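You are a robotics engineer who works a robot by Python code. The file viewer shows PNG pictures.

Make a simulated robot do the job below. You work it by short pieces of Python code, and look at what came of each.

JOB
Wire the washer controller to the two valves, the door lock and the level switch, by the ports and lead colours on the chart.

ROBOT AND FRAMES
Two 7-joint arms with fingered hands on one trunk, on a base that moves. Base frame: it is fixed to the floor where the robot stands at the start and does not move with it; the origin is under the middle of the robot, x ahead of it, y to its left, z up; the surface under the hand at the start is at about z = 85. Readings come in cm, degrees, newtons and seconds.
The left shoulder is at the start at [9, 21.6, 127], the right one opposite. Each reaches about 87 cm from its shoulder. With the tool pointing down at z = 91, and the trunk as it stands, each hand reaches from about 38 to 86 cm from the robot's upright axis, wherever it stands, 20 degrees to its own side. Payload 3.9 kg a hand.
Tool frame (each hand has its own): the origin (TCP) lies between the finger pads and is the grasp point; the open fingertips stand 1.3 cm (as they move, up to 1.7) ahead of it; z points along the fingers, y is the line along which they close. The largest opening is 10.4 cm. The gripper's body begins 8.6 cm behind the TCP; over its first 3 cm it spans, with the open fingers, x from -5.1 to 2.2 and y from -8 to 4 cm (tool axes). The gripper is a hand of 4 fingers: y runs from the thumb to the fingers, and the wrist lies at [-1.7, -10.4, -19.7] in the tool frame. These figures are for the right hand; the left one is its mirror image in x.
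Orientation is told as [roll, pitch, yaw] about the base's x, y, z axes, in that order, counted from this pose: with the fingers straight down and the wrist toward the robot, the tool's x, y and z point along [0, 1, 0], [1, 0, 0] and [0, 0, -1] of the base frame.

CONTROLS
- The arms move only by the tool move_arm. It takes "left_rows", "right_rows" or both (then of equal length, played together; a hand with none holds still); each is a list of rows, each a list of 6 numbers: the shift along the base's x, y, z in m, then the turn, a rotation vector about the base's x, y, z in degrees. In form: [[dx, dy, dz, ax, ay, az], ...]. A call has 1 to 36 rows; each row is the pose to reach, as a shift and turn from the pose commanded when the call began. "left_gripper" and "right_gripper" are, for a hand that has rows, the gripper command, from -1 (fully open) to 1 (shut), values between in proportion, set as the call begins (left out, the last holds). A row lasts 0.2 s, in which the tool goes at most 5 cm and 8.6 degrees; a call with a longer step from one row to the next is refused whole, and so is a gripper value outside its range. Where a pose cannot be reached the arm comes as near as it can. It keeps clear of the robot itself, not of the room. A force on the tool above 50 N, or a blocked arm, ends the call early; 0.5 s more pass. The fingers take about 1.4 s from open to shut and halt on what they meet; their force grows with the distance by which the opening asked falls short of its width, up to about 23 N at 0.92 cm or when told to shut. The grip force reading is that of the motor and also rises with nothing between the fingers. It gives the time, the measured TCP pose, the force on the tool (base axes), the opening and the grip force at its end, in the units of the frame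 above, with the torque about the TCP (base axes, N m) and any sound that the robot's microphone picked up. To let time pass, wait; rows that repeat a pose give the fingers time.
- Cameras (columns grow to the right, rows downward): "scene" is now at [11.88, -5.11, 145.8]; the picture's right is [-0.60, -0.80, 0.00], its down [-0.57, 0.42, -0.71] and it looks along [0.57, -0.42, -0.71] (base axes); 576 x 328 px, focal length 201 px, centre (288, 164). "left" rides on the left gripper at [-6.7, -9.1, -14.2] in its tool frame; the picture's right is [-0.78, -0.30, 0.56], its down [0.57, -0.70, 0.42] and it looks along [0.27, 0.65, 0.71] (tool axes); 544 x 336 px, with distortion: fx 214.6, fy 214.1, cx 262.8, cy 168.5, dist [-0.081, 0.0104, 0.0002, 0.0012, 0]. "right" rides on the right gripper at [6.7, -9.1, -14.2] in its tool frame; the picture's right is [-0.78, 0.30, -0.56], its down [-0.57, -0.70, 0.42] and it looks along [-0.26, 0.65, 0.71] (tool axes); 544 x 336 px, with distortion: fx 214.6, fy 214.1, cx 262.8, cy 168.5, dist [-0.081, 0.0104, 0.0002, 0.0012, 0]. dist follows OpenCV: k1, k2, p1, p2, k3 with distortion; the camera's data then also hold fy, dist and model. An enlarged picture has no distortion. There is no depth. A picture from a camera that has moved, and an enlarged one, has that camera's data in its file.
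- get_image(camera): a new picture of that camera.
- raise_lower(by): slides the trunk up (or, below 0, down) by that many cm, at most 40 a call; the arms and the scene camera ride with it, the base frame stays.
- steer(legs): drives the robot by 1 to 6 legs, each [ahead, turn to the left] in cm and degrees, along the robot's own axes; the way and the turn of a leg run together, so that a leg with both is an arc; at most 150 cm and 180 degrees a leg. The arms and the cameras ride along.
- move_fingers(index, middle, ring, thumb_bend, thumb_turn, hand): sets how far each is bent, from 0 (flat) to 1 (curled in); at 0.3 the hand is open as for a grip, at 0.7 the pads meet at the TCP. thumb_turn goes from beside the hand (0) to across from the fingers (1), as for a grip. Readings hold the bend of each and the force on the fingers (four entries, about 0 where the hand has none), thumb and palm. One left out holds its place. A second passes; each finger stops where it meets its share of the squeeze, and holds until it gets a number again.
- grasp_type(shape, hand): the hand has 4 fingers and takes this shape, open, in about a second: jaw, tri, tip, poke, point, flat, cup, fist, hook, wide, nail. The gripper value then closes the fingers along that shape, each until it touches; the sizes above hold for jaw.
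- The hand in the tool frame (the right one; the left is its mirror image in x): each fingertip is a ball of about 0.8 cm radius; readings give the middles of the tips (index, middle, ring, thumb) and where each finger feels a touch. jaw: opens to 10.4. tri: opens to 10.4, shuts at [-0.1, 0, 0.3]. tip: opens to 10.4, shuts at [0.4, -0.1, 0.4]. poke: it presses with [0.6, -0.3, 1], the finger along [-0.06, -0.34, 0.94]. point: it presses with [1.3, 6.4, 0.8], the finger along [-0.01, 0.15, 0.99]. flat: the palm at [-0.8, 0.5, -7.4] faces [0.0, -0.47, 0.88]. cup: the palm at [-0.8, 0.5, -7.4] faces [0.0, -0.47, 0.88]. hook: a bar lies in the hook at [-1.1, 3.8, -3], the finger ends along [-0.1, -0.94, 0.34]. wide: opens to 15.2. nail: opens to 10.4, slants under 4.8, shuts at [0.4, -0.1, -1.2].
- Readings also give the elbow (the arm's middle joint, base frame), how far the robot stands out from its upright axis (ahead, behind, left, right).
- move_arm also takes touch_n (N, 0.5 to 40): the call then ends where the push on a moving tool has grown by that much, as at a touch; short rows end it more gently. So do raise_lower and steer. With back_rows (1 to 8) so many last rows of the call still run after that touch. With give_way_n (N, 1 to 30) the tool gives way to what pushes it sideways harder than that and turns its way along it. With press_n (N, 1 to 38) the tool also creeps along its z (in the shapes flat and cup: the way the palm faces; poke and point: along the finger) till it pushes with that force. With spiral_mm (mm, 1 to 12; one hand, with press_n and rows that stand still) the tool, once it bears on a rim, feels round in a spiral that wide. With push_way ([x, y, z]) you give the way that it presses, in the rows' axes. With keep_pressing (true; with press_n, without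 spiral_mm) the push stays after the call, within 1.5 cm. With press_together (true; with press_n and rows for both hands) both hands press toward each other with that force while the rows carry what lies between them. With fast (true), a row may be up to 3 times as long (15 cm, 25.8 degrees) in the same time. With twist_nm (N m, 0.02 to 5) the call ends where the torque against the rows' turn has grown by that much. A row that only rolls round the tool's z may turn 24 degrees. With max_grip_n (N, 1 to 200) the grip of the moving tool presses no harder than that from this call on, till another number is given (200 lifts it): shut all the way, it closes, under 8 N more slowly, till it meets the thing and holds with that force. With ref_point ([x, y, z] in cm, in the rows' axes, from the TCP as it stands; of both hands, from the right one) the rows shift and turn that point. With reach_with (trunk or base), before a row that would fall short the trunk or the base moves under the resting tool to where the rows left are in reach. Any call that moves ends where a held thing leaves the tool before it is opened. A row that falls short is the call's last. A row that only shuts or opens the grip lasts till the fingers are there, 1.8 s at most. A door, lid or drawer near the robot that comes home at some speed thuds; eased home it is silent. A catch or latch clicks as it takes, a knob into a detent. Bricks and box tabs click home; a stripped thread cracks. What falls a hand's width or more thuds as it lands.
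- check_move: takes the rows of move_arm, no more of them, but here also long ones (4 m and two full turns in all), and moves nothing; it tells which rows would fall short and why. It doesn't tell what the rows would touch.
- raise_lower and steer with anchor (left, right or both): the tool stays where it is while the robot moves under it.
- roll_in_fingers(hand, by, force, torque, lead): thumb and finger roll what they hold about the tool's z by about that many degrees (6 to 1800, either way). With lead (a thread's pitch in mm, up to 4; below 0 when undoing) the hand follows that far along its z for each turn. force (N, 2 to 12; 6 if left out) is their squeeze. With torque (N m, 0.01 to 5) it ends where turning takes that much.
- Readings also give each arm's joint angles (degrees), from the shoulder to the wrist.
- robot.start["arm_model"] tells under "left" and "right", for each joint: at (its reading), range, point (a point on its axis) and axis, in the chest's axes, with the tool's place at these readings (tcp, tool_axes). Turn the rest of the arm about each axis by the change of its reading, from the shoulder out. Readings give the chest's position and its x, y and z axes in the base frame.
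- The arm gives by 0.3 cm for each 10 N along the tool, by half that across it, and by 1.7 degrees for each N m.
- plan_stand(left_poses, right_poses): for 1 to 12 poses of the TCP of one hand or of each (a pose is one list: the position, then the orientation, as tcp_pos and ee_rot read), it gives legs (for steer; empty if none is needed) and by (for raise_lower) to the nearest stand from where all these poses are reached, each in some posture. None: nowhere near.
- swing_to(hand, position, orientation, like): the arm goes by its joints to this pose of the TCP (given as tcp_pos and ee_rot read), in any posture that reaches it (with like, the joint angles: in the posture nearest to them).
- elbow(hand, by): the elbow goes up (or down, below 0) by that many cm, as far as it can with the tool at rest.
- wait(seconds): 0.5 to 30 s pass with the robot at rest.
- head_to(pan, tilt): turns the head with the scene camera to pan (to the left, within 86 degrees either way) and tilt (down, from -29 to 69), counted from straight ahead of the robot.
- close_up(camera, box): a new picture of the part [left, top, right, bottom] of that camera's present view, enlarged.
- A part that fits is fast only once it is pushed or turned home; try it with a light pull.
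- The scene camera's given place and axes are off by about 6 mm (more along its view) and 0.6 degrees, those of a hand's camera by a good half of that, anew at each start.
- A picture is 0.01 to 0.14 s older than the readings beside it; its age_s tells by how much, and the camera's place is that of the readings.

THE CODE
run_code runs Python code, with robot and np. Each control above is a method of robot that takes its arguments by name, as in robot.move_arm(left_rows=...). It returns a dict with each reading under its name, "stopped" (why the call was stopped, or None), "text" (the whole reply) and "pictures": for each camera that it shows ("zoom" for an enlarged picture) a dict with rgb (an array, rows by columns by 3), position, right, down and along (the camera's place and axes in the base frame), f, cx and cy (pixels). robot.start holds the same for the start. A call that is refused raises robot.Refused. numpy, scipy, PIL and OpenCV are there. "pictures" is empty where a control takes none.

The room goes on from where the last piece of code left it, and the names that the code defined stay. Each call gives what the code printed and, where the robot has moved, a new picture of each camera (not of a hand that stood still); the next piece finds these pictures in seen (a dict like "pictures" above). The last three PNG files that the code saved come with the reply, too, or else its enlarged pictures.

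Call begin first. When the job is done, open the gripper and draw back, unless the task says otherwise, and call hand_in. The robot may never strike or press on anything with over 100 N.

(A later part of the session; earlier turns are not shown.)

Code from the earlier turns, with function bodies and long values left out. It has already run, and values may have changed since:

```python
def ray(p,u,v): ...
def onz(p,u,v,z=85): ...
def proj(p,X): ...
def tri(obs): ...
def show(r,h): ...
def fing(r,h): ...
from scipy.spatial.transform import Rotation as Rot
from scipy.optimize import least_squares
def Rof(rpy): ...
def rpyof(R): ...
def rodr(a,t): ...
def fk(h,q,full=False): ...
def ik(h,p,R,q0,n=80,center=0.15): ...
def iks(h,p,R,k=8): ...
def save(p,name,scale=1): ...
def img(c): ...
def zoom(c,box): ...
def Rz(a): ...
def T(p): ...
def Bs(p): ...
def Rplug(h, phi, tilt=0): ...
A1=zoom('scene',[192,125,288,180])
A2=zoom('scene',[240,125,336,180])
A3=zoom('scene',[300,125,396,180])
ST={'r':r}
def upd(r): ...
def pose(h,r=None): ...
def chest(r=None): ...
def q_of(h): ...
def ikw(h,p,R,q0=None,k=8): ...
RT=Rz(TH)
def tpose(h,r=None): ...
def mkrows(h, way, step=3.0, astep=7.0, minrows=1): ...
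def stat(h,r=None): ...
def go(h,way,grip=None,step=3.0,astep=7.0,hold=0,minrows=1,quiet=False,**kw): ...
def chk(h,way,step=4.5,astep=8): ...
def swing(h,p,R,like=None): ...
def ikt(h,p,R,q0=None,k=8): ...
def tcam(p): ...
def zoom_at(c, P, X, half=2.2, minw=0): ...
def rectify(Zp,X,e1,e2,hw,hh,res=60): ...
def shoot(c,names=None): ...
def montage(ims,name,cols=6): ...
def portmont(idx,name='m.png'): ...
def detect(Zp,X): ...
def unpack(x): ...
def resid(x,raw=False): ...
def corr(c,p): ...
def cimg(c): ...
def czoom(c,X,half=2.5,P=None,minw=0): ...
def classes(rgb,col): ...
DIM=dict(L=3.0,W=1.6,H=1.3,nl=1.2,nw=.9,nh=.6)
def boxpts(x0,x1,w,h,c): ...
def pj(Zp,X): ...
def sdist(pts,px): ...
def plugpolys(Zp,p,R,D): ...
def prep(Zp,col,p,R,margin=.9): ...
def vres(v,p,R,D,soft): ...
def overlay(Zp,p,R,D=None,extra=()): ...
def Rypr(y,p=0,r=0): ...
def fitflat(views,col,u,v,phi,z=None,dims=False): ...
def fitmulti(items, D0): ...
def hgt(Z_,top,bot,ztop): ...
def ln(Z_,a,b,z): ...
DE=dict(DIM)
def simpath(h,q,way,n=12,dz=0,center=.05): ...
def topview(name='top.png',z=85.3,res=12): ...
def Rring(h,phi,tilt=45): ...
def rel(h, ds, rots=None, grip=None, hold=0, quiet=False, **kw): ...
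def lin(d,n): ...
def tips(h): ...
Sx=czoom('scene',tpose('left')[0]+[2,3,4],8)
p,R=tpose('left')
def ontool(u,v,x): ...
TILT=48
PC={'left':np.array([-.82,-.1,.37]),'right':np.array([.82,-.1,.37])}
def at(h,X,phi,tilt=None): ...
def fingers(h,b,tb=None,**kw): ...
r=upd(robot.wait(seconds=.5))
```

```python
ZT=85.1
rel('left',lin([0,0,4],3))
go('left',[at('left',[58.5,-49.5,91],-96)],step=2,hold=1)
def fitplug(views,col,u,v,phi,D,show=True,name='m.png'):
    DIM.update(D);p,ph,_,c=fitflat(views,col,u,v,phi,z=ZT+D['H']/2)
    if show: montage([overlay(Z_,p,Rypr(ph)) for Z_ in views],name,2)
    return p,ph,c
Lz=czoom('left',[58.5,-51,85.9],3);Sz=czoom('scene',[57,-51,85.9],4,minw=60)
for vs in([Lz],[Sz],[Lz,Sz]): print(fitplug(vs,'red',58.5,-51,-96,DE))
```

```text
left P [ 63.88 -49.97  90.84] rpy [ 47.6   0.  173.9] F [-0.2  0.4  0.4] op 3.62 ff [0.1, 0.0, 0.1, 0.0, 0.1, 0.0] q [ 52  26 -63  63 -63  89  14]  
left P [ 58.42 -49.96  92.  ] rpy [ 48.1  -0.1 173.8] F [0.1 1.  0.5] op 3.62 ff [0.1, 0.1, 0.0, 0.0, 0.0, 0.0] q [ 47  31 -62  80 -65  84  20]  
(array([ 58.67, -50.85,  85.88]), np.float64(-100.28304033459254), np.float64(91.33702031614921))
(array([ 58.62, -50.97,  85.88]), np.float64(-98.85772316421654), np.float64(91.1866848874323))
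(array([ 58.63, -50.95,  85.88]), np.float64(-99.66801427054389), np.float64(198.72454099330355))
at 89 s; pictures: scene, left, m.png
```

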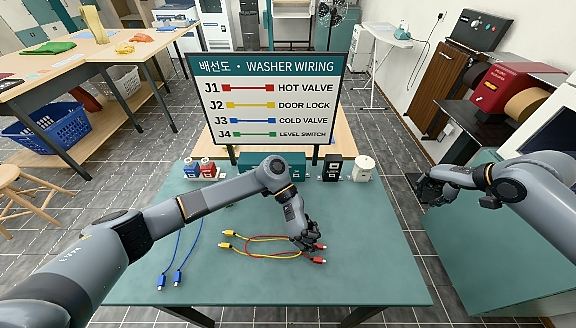

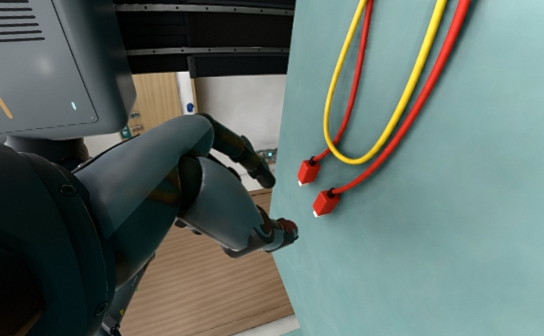

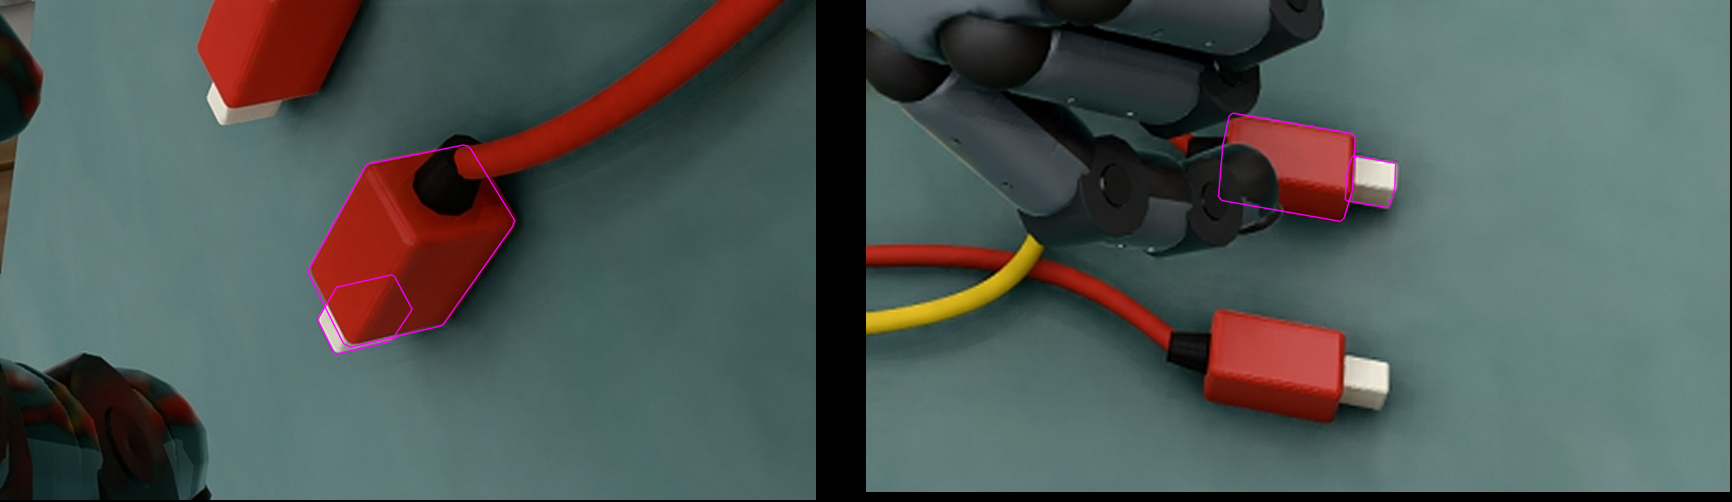

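```python
def topple(h,p,phi,f,side,ax=0.0,look=False):
    # f: finger index (0 or 3); side=+1 pushes to the plug's left, -1 to its right
    a=Rypr(phi)[:,0];l=Rypr(phi)[:,1]*side;z=np.array([0,0,1.])
    s=np.array([p[0],p[1],ZT])+a*ax-l*1.78+z*0.98
    d=s-tips(h)[f]
    if abs(d[0])+abs(d[1])>.1: rel(h,lin([d[0],d[1],0],max(2,int(np.hypot(d[0],d[1])))),quiet=True)
    r=rel(h,lin([0,0,d[2]],int(abs(d[2])/.7)+1),hold=1,quiet=True,touch_n=4)
    print('start',tips(h)[f],s)
    if r['stopped'] or look: return r
    return roll(h,l)
def roll(h,l):
    key=np.array([[0,0],[.35,.25],[1.0,1.08],[1.65,1.27],[2.5,1.17]]);ds=[]
    for k in range(4):
        for t in(1/3,2/3,1): q=key[k]*(1-t)+key[k+1]*t;ds.append(l*q[0]+np.array([0,0,q[1]]))
    ds+=[ds[-1]+[0,0,.5],ds[-1]+[0,0,1.5],ds[-1]+[0,0,2.5]]
    return rel(h,ds,hold=1)
p1=np.array([58.63,-50.93,85.88]);ph1=-99.7
go('left',[at('left',[59.4,-51,89.5],ph1)],step=2,hold=1)
topple('left',p1,ph1,0,+1,look=True)
save(czoom('left',p1,3),'l.png',1.5);save(czoom('scene',p1,4,minw=60),'s.png',1.5)
```

```text
left P [ 59.18 -51.08  90.41] rpy [ 48.3   0.  170.4] F [-0.4  0.4  0.1] op 3.62 ff [0.0, 0.0, 0.1, 0.0, 0.0, 0.0] q [ 49  26 -64  72 -65  86  16]  
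start [ 57.   -50.83  85.82] [ 56.88 -50.63  86.08]
at 93 s; pictures: scene, left, l.png, s.png
```

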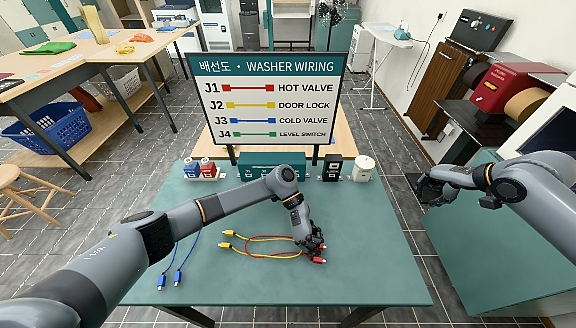

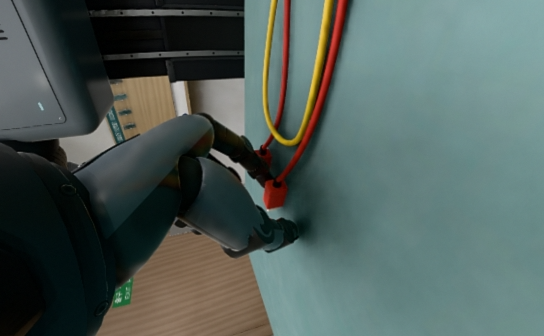

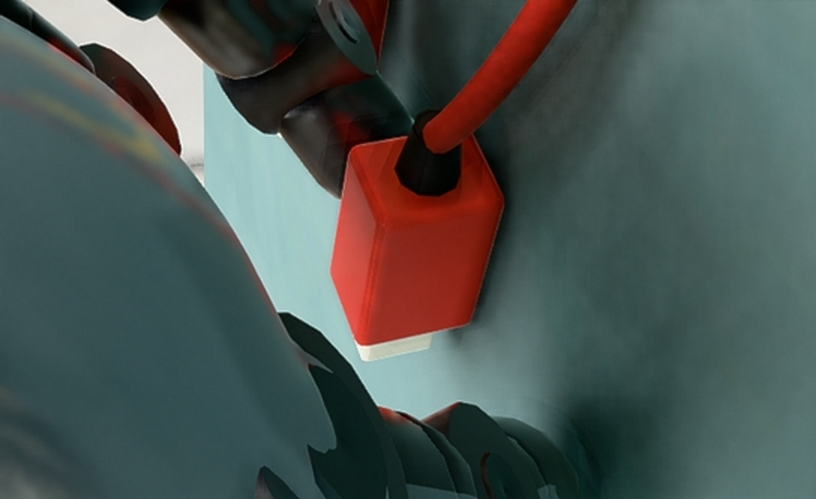

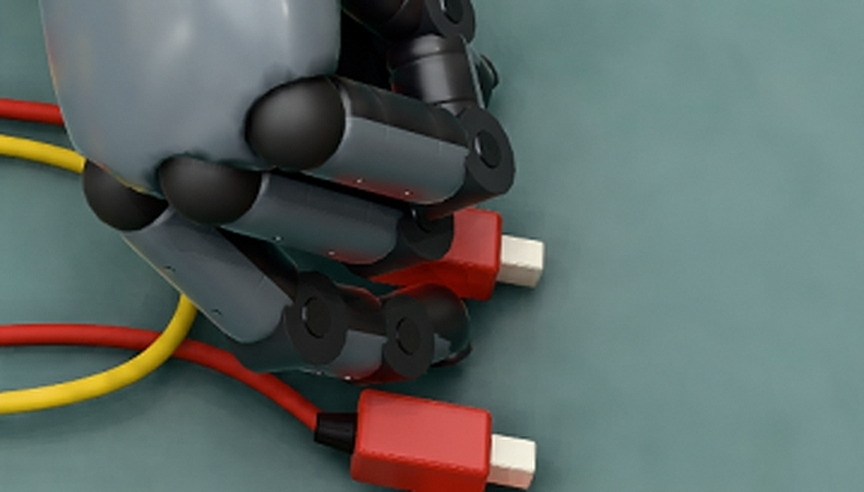

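```python
roll('left',Rypr(ph1)[:,1])
save(czoom('left',p1+[1.4,0,0],3),'l.png',1.5);save(czoom('scene',p1,4,minw=60),'s.png',1.5)
```

```text
left P [ 61.71 -52.07  90.47] rpy [ 48.2   0.  170.5] F [1.5 0.2 0.2] op 3.58 ff [0.0, 0.1, 0.1, 0.0, 0.1, 0.1] q [ 52  23 -64  64 -64  88  13]
at 96 s; pictures: scene, left, l.png, s.png
```

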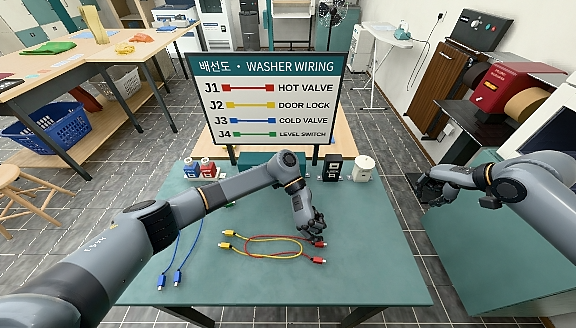

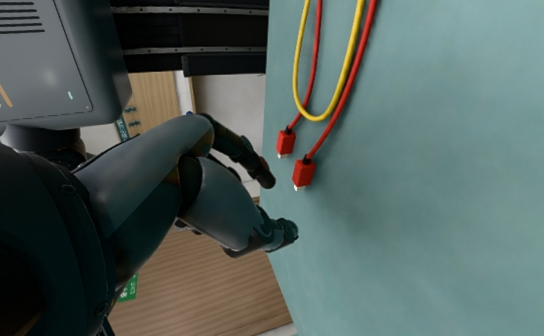

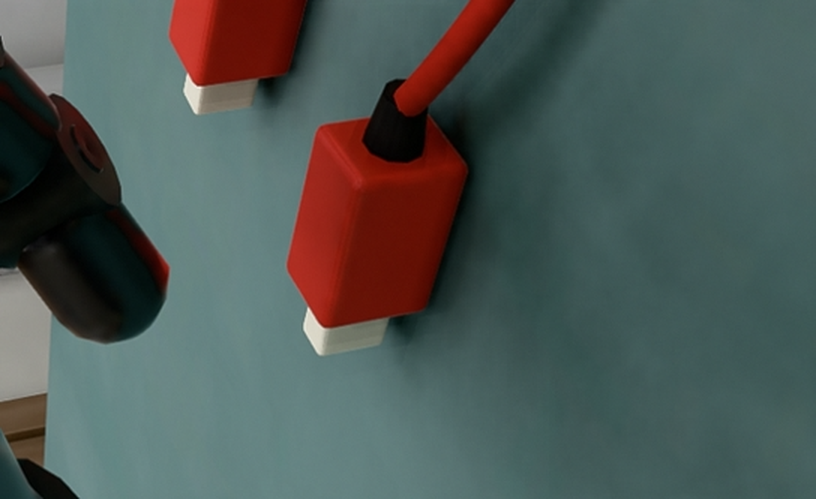

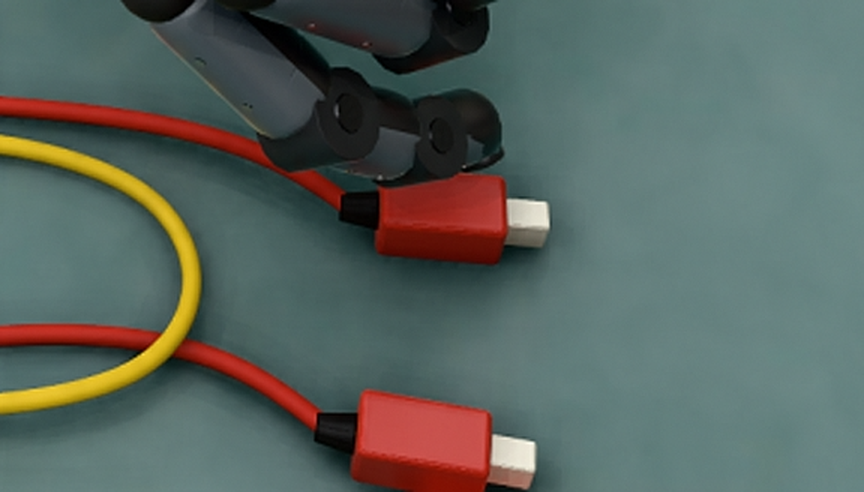

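```python
Lz=czoom('left',[59.4,-51,85.9],3);Sz=czoom('scene',[57,-51,85.9],4,minw=60)
p1,ph1,c=fitplug([Lz,Sz],'red',59.4,-51,-94,DE,show=False);print(p1,ph1,c)
topple('left',p1,ph1,0,+1,look=True)
l=Rypr(ph1)[:,1];ims=[]
def upright(Zp,X,half=2.6,res=70):
    d=np.array(X)-Zp['position'];d/=np.linalg.norm(d);e1=np.cross(d,[0,0,1.]);e1/=np.linalg.norm(e1);e2=np.cross(d,e1)
    return rectify(Zp,X,e1,e2,half*1.2,half,res)
def gam(im,g=.65): return (255*(np.asarray(im)/255.)**g).astype('uint8')
ims.append(gam(upright(czoom('left',p1,3.5),p1+l*.5)))
for dl,dz in[(.35,.25),(.35,.4),(.35,.4),(.35,.1),(.35,.05)]:
    rel('left',lin(l*dl+[0,0,dz],2),hold=1,quiet=True);print(tips('left')[0],ST['r']['left_finger forces'])
    ims.append(gam(upright(czoom('left',p1,3.5),p1+l*.5)))
montage(ims,'m.png',3)
```

```text
[ 59.23 -51.12  85.88] -93.35808312864685 188.74949892204847
start [ 57.41 -51.    86.05] [ 57.46 -51.02  86.08]
[ 57.97 -50.85  86.29] [0.0, 0.0, 0.0, 0.1, 0.0, 0.0]
[ 58.25 -50.93  86.71] [0.0, 0.1, 0.0, 0.1, 0.0, 0.1]
[ 58.52 -50.98  87.22] [0.1, 0.1, 0.0, 0.0, 0.1, 0.0]
[ 58.84 -51.07  87.22] [0.0, 0.1, 0.0, 0.1, 0.1, 0.0]
[ 59.14 -50.97  87.23] [0.0, 0.0, 0.0, 0.0, 0.0, 0.0]
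at 103 s; pictures: scene, left, m.png
```

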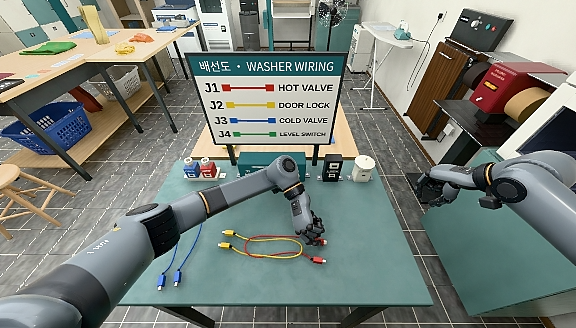

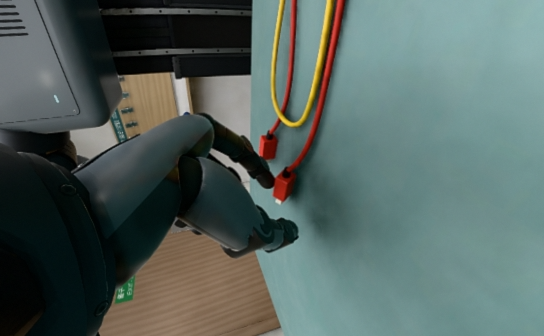

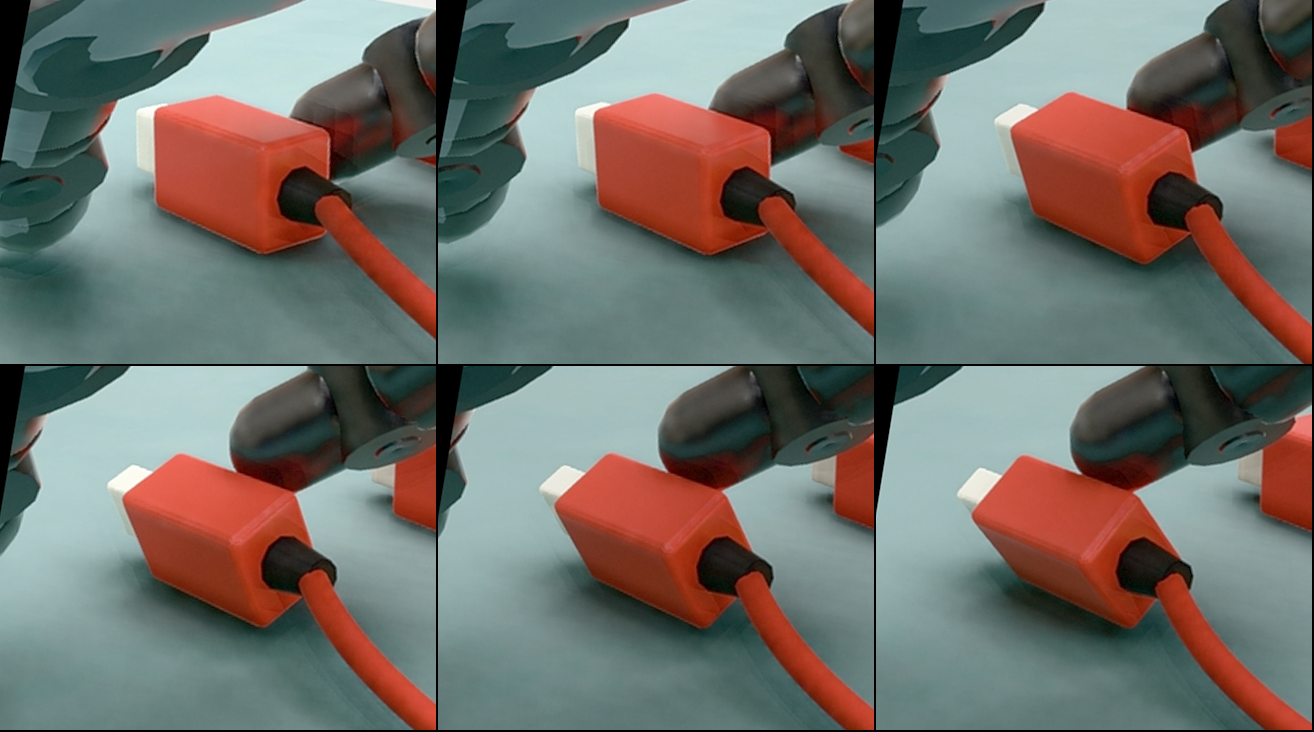

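```python
ims=[]
for dl,dz in[(.35,-.03),(.35,-.07),(.35,-.1),(.35,-.1),(0,.5),(0,1.5)]:
    rel('left',lin(l*dl+[0,0,dz],2),hold=1,quiet=True);print(tips('left')[0],ST['r']['left_finger forces'])
    ims.append(gam(upright(czoom('left',p1+l,3.5),p1+l*1.2)))
montage(ims,'m.png',3)
```

```text
[ 59.63 -51.03  87.21] [0.3, 0.0, 0.0, 0.0, 0.0, 0.1]
[ 59.84 -51.25  87.21] [1.6, 0.0, 0.1, 0.0, 0.0, 0.0]
[ 60.35 -51.13  87.24] [1.6, 0.0, 0.0, 0.0, 0.1, 0.0]
[ 60.61 -51.14  87.2 ] [3.5, 0.0, 0.0, 0.0, 0.0, 0.0]
[ 60.63 -51.46  87.53] [0.1, 0.0, 0.0, 0.0, 0.1, 0.0]
[ 60.69 -51.26  88.94] [0.0, 0.1, 0.0, 0.0, 0.0, 0.1]
at 108 s; pictures: scene, left, m.png
```

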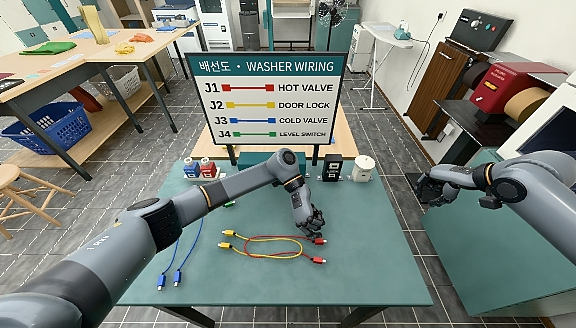

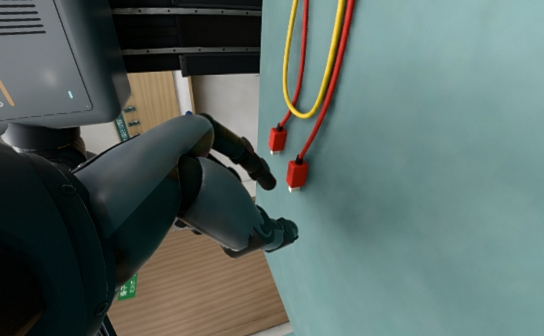

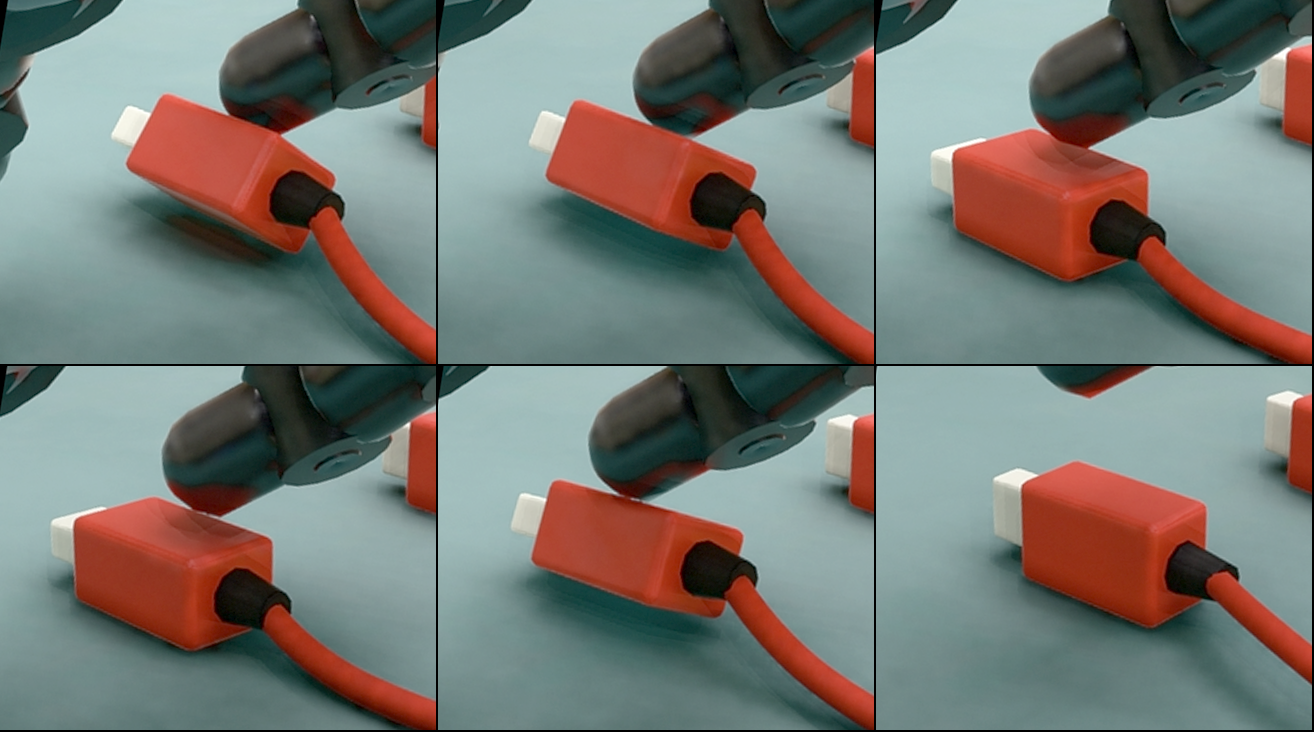

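```python
rel('left',lin([-1.5,1,2],3),hold=1,quiet=True)
Lz=czoom('left',[59.8,-51,85.9],3);Sz=czoom('scene',[58,-51,85.9],4,minw=60)
p1,ph1,c=fitplug([Lz,Sz],'red',59.6,-51,-92,DE);print(p1,ph1,c)
```

```text
[ 60.12 -51.22  85.88] -89.58280711949264 198.37409397925788
at 109 s; pictures: scene, left, m.png
```

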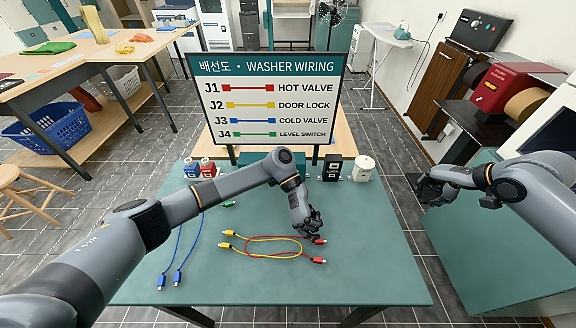

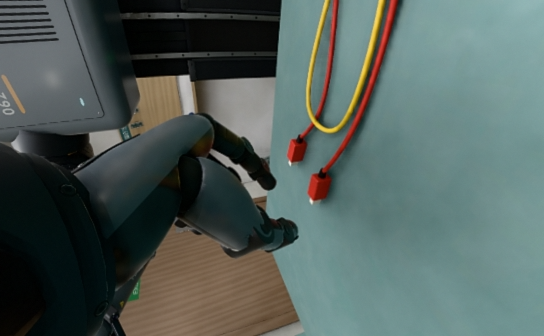

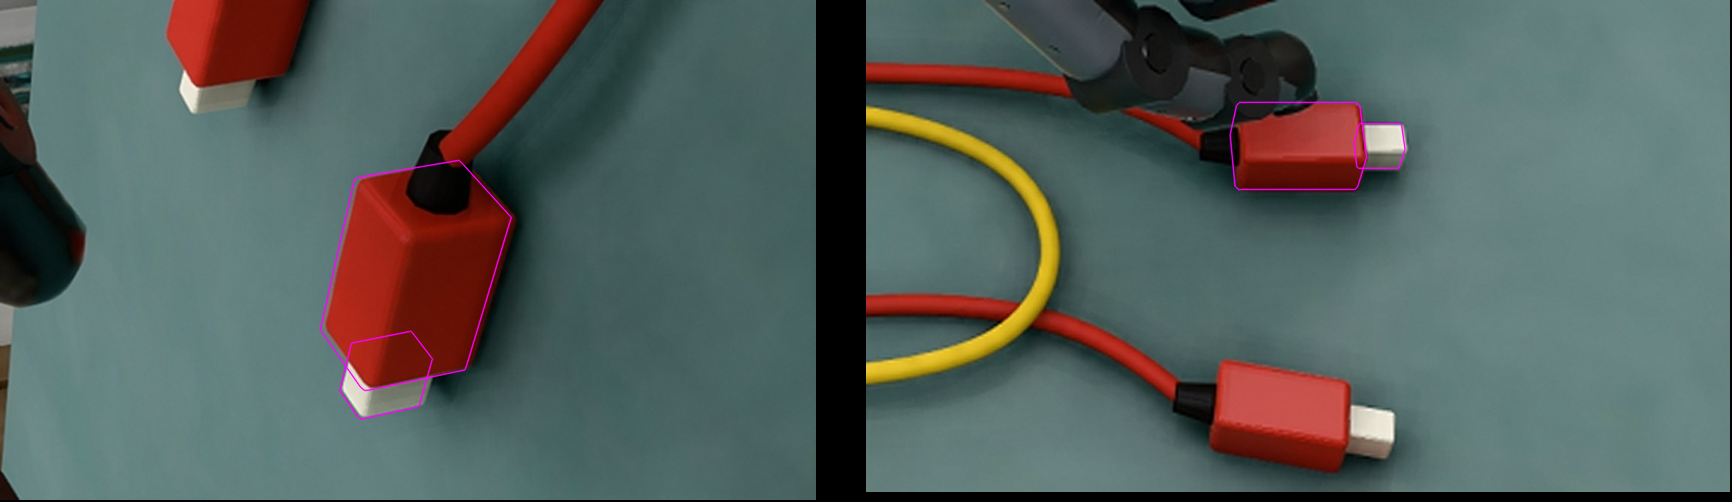

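```python
def mid(h): t=tips(h);return (t[0]+t[3])/2
def straddle(h,p,phi,back=.25,tilt=None,up=.1):
    X=np.array([p[0],p[1],ZT+3.2])-Rypr(phi)[:,0]*back
    go(h,[at(h,X,phi,tilt)],step=2,hold=1,quiet=True)
    d=X-mid(h);print('err',d)
    rel(h,lin([d[0]*.6,d[1]*.6,-1.8],3),quiet=True,touch_n=4)
    r=rel(h,lin([0,0,-1.2],12),touch_n=1.5,quiet=True)
    rel(h,[[0,0,up]],hold=1,quiet=True);print('mid',mid(h),'want',X[:2],tips(h)[[0,3],2])
fingers('left',.595)
straddle('left',p1,ph1)
ims=[gam(upright(czoom('left',p1,3.5),p1))]
r=fingers('left',.8);stat('left');print(r['left_grip_force'])
ims.append(gam(upright(czoom('left',p1,3.5),p1)))
montage(ims,'m.png');save(czoom('scene',p1,4,minw=60),'s.png',1.5)
```

```text
tips [-0.87  2.27  0.31] [-0.82 -2.5   0.36] op 3.13 ff [0.0, 0.1, 0.0, 0.1, 0.0, 0.0] bend [0.59, 1.0, 1.0, 0.59, 0.95]
err [ 0.05  0.06 -0.07]
left P [ 59.96 -51.24  86.89] rpy [ 48.   -0.1 180. ] F [-0.5  0.3  0.9] op 3.22 ff [0.8, 0.0, 0.0, 0.1, 0.1, 0.0] q [ 44  28 -65  72 -66  78  17] STOP stopped in row 8 (left hand): the force on the tool changed by as much as was asked; the commanded pose now lies on the row's line, as far along as the tool got
mid [ 59.91 -50.92  86.11] want [ 60.12 -50.97] [86.09 86.13]
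  tips [-0.92  2.22  0.38] [-0.63 -0.07 -0.05] op 0.88 ff [14.6, 0.0, 0.0, 0.0, 14.7, 0.1] bend [0.59, 1.0, 1.0, 0.73, 0.98]
left P [ 59.81 -51.28  87.  ] rpy [ 48.   0. 180.] F [0.2 0.2 0.2] op 0.88 ff [14.6, 0.0, 0.0, 0.0, 14.7, 0.1] q [ 44  28 -65  72 -66  78  17]  
14.8
at 116 s; pictures: scene, left, s.png
```

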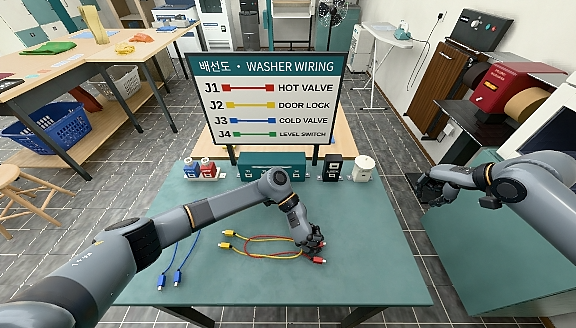

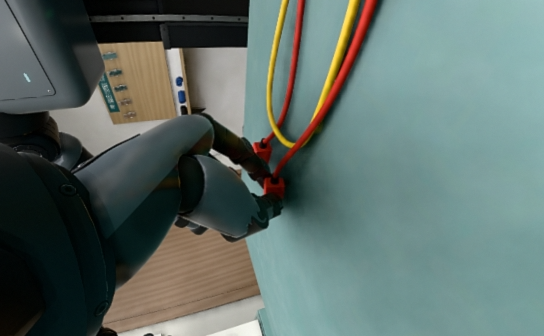

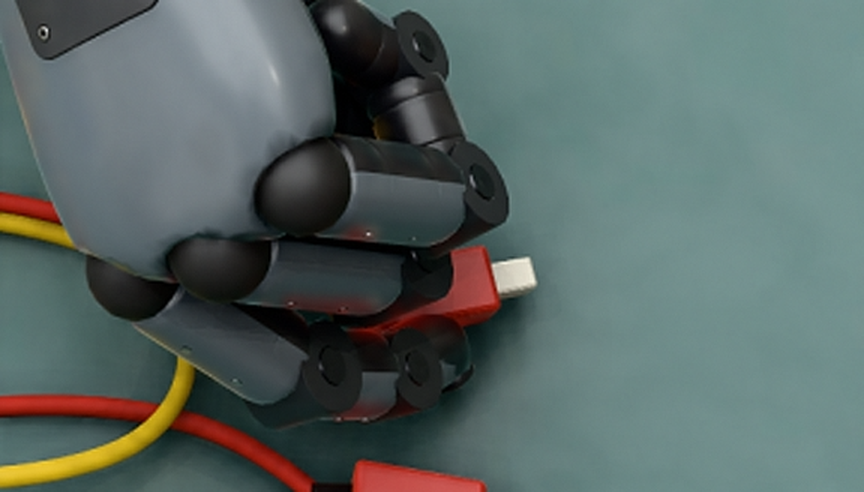

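```python
rel('left',lin([0,0,4],5),hold=1);fing(ST['r'],'left')
def Rq(rv): return Rot.from_rotvec(rv).as_matrix()
def fit6(views,col,p,R,D,prior=None,stages=((.15,1.0),(.06,.6),(.025,.35))):
    DIM.update(D);p=np.array(p,float);p_0=p.copy();R_0=R.copy()
    for soft,mg in stages:
        V=[prep(Z_,col,p,R,mg) for Z_ in views]
        def f(y):
            pp=p+y[:3];RR=Rq(y[3:])@R
            o=[vres(v_,pp,RR,D,soft) for v_ in V]
            if prior is not None: o.append(prior(pp,RR))
            return np.concatenate(o)
        s=least_squares(f,np.zeros(6),x_scale=[1,1,1,.5,.5,.5],diff_step=None,max_nfev=20);p=p+s.x[:3];R=Rq(s.x[3:])@R
    return p,R,s.cost
def ypr(R): return Rot.from_matrix(R).as_euler('ZYX',degrees=True)
m=mid('left');Lz=czoom('left',m,3);Sz=czoom('scene',m,4,minw=60)
pp,RR,c=fit6([Lz,Sz],'red',m+[0,-.25,-.2],Rypr(-85),DE);print(pp,ypr(RR),c,m)
montage([overlay(Z_,pp,RR) for Z_ in(Lz,Sz)],'fit.png',2)
```

```text
left P [ 59.83 -51.26  90.85] rpy [ 48.   0. 180.] F [ 0.1 -0.1  0.1] op 0.88 ff [14.5, 0.0, 0.0, 0.0, 14.4, 0.0] q [ 46  30 -63  78 -65  78  22]  
  bend [0.59, 1.0, 1.0, 0.73, 0.98] tips [[-0.92, 2.22, 0.38], [1.11, -0.73, -5.65], [2.95, -0.97, -6.26], [-0.63, -0.07, -0.05]] ff [14.5, 0.0, 0.0, 0.0, 14.4, 0.0]
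[ 58.69 -51.    89.66] [-65.22   2.26  10.92] 589.8980693305648 [ 58.75 -50.87  90.16]
at 118 s; pictures: scene, left, fit.png
```

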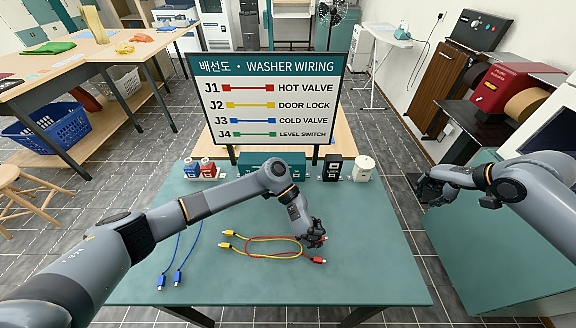

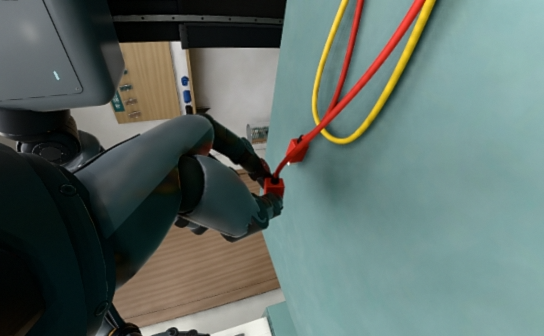

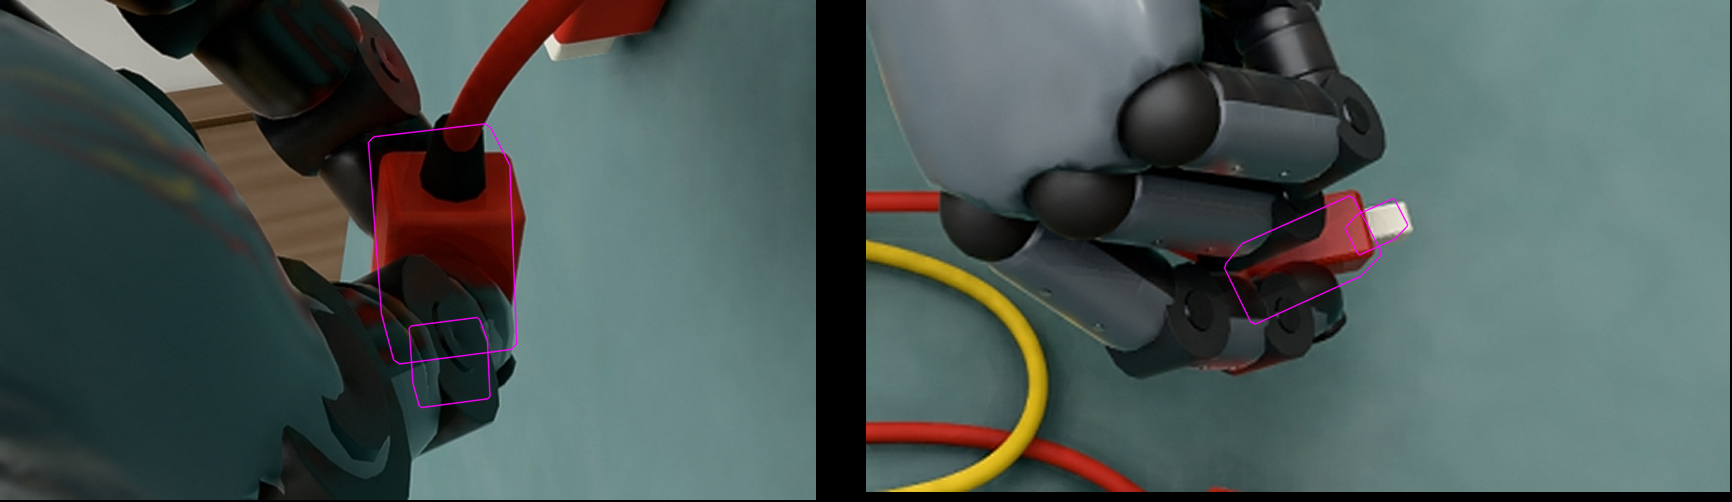

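```python
CAMP={'left':np.array([-6.7,-9.1,-14.2]),'right':np.array([6.7,-9.1,-14.2])}
CAMR={'left':Rot.from_matrix(np.array([[-0.78,-0.30,0.56],[0.57,-0.70,0.42],[0.27,0.65,0.71]]).T).as_matrix(),'right':Rot.from_matrix(np.array([[-0.78,0.30,-0.56],[-0.57,-0.70,0.42],[-0.26,0.65,0.71]]).T).as_matrix()}
def handsph(h,p,R):
    s=-1 if h=='left' else 1
    S=[([.8,2,0],1.2),([.8,-2,0],1.2),([1,4,-3.4],1.3),([-1.1,2,-3],1.3),([-3.3,1.5,-3.3],1.3),([1,3.2,-8.3],1.4),([-3.3,2.8,-8.3],1.4),([-1,-1,-10],4),([1,-4,-5],1.8),([1,-6,-9],2.2),([-1.3,-5,-14],4.3),([-1.7,-10.4,-19.7],5),([6.7,-9.1,-14.2],2.6),([6,-11,-18],2.2)]
    return [(p+R@(np.array(c)*[s,1,1]),r_) for c,r_ in S]
BOXES=[([84,-49,85],[92,-23,95.2]),([84,-61.5,85],[89.5,-55,96.8]),([83,-74,85],[91,-66.5,96.5]),([83.5,-15,85],[90,-2,96]),([92,-60,94],[96,-11,126]),([43,-79,60],[97,7,85.1])]
def boxd(c,b): return np.linalg.norm(np.maximum(np.maximum(np.array(b[0])-c,c-np.array(b[1])),0))
def clear_env(S): return min(boxd(c,b)-r_ for c,r_ in S for b in BOXES)
def armsph(h,q):
    c,Rc=chest();_,_,pts,_=fk(h,q,True);P=(RT.T@(Rc@pts.T+c[:,None])).T
    return [(P[3]*(1-t)+P[5]*t,5.5) for t in np.linspace(0,1,7)]+[(P[2]*(1-t)+P[3]*t,6) for t in(0.3,.65)]
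def clear2(A,B): return min(np.linalg.norm(a-b)-ra-rb for a,ra in A for b,rb in B)
def obs_pose(h,C,X,others=None,q0=None,top=4,minclear=3):
    C=np.array(C,float);d=np.array(X)-C;d/=np.linalg.norm(d);out=[];s=1 if h=='left' else -1
    for ax_,ay in[(22,0),(35,0),(15,-20),(30,-20),(30,18)]:
        dc=np.array([np.tan(np.radians(ax_))*s,np.tan(np.radians(ay)),1]);dc/=np.linalg.norm(dc);dt=CAMR[h]@dc
        Ra=Rot.align_vectors([d],[dt])[0].as_matrix()
        for ro in range(0,360,20):
            R=Rq(d*np.radians(ro))@Ra;p=C-R@CAMP[h];S=handsph(h,p,R);ce=clear_env(S)
            if ce<minclear: continue
            if others is not None and clear2(S,others)<minclear+1: continue
            q,e,m=ikt(h,p,R,q0=q_of(h) if q0 is None else q0)
            if e>.1: continue
            A=armsph(h,q);co=clear2(S+A,others) if others is not None else 99;ce=min(ce,clear_env(A))
            if co<minclear+1 or ce<minclear: continue
            out.append((min(m,30)+min(ce,6)+min(co,8)-np.abs(q-q_of(h)).max()/10,p,R,q,m,ce,co))
    out.sort(key=lambda a:-a[0])
    for o in out[:top]: print(round(o[0]),o[1],rpyof(o[2]).round(),o[3].round(),round(o[4]),round(o[5],1),round(o[6],1))
    return out
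def allsph(h): return handsph(h,*tpose(h))+armsph(h,q_of(h))
way=[at('left',[63,-46,96],-80),at('left',[72,-33,94],-30),at('left',[77,-27.7,89.3],0)]
go('left',way,step=2.5,astep=6,hold=1);fing(ST['r'],'left')
o=obs_pose('right',[76,-52,96],[80,-27,89.2],allsph('left'))
```

```text
left P [ 77.38 -28.03  90.23] rpy [ 48.1  -0.2 -90. ] F [ 0.4 -0.2  1.1] op 0.87 ff [14.6, 0.0, 0.0, 0.1, 14.5, 0.0] q [ 31  66 -55  99 -86  14  88]  
  bend [0.59, 1.0, 1.0, 0.73, 0.98] tips [[-0.92, 2.22, 0.38], [1.11, -0.73, -5.65], [2.95, -0.97, -6.26], [-0.63, -0.07, -0.05]] ff [14.6, 0.0, 0.0, 0.1, 14.5, 0.0]
32 [ 85.29 -37.57 101.89] [-76. -20. 121.] [ 54.  47. -78.  88.  33.  27. -33.] 56 3.9 7.3
31 [ 81.65 -36.52 103.6 ] [-90.  -6. 130.] [ 49.  48. -74.  92.  22.  31. -45.] 52 5.9 4.7
26 [ 80.48 -35.66 102.5 ] [-77. -23. 140.] [  28.   10.   -9.   86.  102.  -71. -134.] 33 4.3 5.1
at 122 s; pictures: scene, left
```

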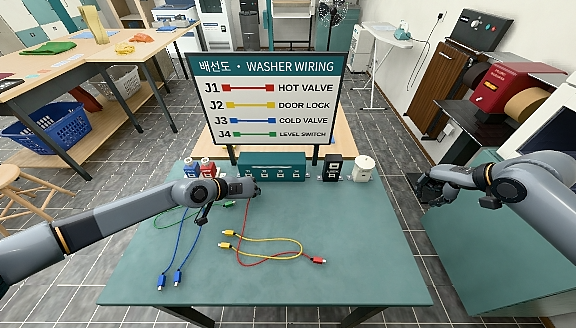

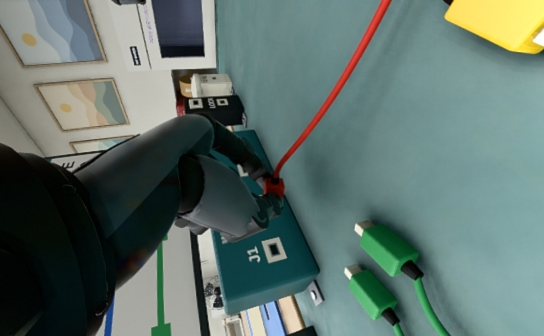

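```python
for C_ in([74,-52,102],[70,-50,98],[78,-54,101],[68,-50,104]):
    print(C_);o=obs_pose('right',C_,[81,-27,89.2],allsph('left'),top=3)
print(q_of('right'))
```

```text
[74, -52, 102]
34 [ 84.51 -37.29 103.51] [-50. -33. 111.] [ 32.  20. -19.  92.  91. -51. -93.] 43 5.5 9.7
34 [ 85.59 -38.24 104.35] [-66. -13. 111.] [ 58.  53. -73. 103.  60.   1. -52.] 41 4.9 9.1
34 [ 84.1  -36.94 101.22] [-13. -51.  88.] [ 35.  13. -11.  78.  98. -61. -76.] 36 3.2 9.0
[70, -50, 98]
35 [ 83.86 -39.04 102.13] [-69. -20. 101.] [ 30.  38. -50. 103.  17.  -6. -31.] 41 4.3 7.2
34 [ 80.94 -36.88 104.13] [-83.  -7. 111.] [ 29.  39. -53. 105.   6.  -0. -39.] 39 7.1 4.7
32 [ 83.27 -38.04 101.16] [-51. -41. 101.] [ 48.  49. -70. 100.  54.  15. -27.] 44 3.1 8.1
[78, -54, 101]
33 [ 83.15 -37.36 106.11] [-83.  -1. 132.] [ 61.  53. -82.  92.  19.  30. -33.] 52 4.8 7.7
32 [ 85.21 -37.58 103.79] [-56. -32. 126.] [  38.   14.  -10.   78.   99.  -69. -110.] 37 4.5 10.4
31 [ 79.06 -36.74 106.5 ] [-94.  13. 139.] [ 55.  54. -78.  94.   6.  35. -44.] 50 4.8 5.9
[68, -50, 104]
38 [ 82.06 -38.82 101.41] [  1. -49.  60.] [ 26.  30. -29. 102.  85. -28. -41.] 42 4.6 8.9
37 [ 82.42 -38.99 103.94] [-42. -34.  90.] [ 37.  45. -49. 110.  52. -15. -29.] 34 6.3 9.7
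37 [ 80.43 -36.8  103.11] [-24. -45.  88.] [ 27.  27. -26. 103.  87. -39. -61.] 41 6.4 7.2
[-19.5  68.   17.2 127.5  73.7 -62.9  -1.9]
at 122 s; pictures: none, as the robot has not moved
```

```python
def pathclear(h,way,n=6):
    oth=allsph('left' if h=='right' else 'right');W=[tpose(h)]+[(np.array(p,float),R) for p,R in way];res=simpath(h,q_of(h),W,n);k=0;out=[]
    for (p0,Ra),(p1_,Rb) in zip(W[:-1],W[1:]):
        rv=Rot.from_matrix(Rb@Ra.T).as_rotvec()
        for i in range(1,n+1):
            s=i/n;S=handsph(h,p0+(p1_-p0)*s,Rq(rv*s)@Ra);e,m,q=res[k];k+=1;A=armsph(h,q)
            out.append((e,m,clear_env(S),clear_env(A),clear2(S+A,oth)))
    out=np.array(out);print('err %.1f margin %.0f hand-env %.1f arm-env %.1f other %.1f'%(out[:,0].max(),*out[:,1:].min(0)),'q_end',q.round());return out
_,po,Ro,qo,*_=o[0]
way=[(np.array([74,-55,106]),Ro),(po,Ro)]
pathclear('right',way);chk('right',way)
go('right',way,step=3,hold=1)
m=mid('left');Rz_=czoom('right',m+[3,0,0],4);save(Rz_,'r.png',2)
Sz=czoom('scene',m+[3,0,0],5,minw=60);save(Sz,'s.png',1.5)
```

```text
err 0.0 margin 14 hand-env 4.6 arm-env 9.3 other 8.9 q_end [ 23.  24. -24. 102.  80. -35. -43.]
every row is in reach
right fingertips at the last pose, as now bent (base frame): [[68.2, -58.9, 102.4], [65.9, -63.8, 104.3], [66.6, -65.7, 104.5], [67.0, -61.1, 100.0]]
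right P [ 82.12 -38.84 101.58] rpy [  0.6 -49.   59.8] F [-0.1  0.5  0.8] op 1.99 ff [0.0, 0.1, 0.1, 0.1, 0.1, 0.0] q [ 24  25 -25 102  81 -34 -42]
at 126 s; pictures: scene, right, r.png, s.png
```

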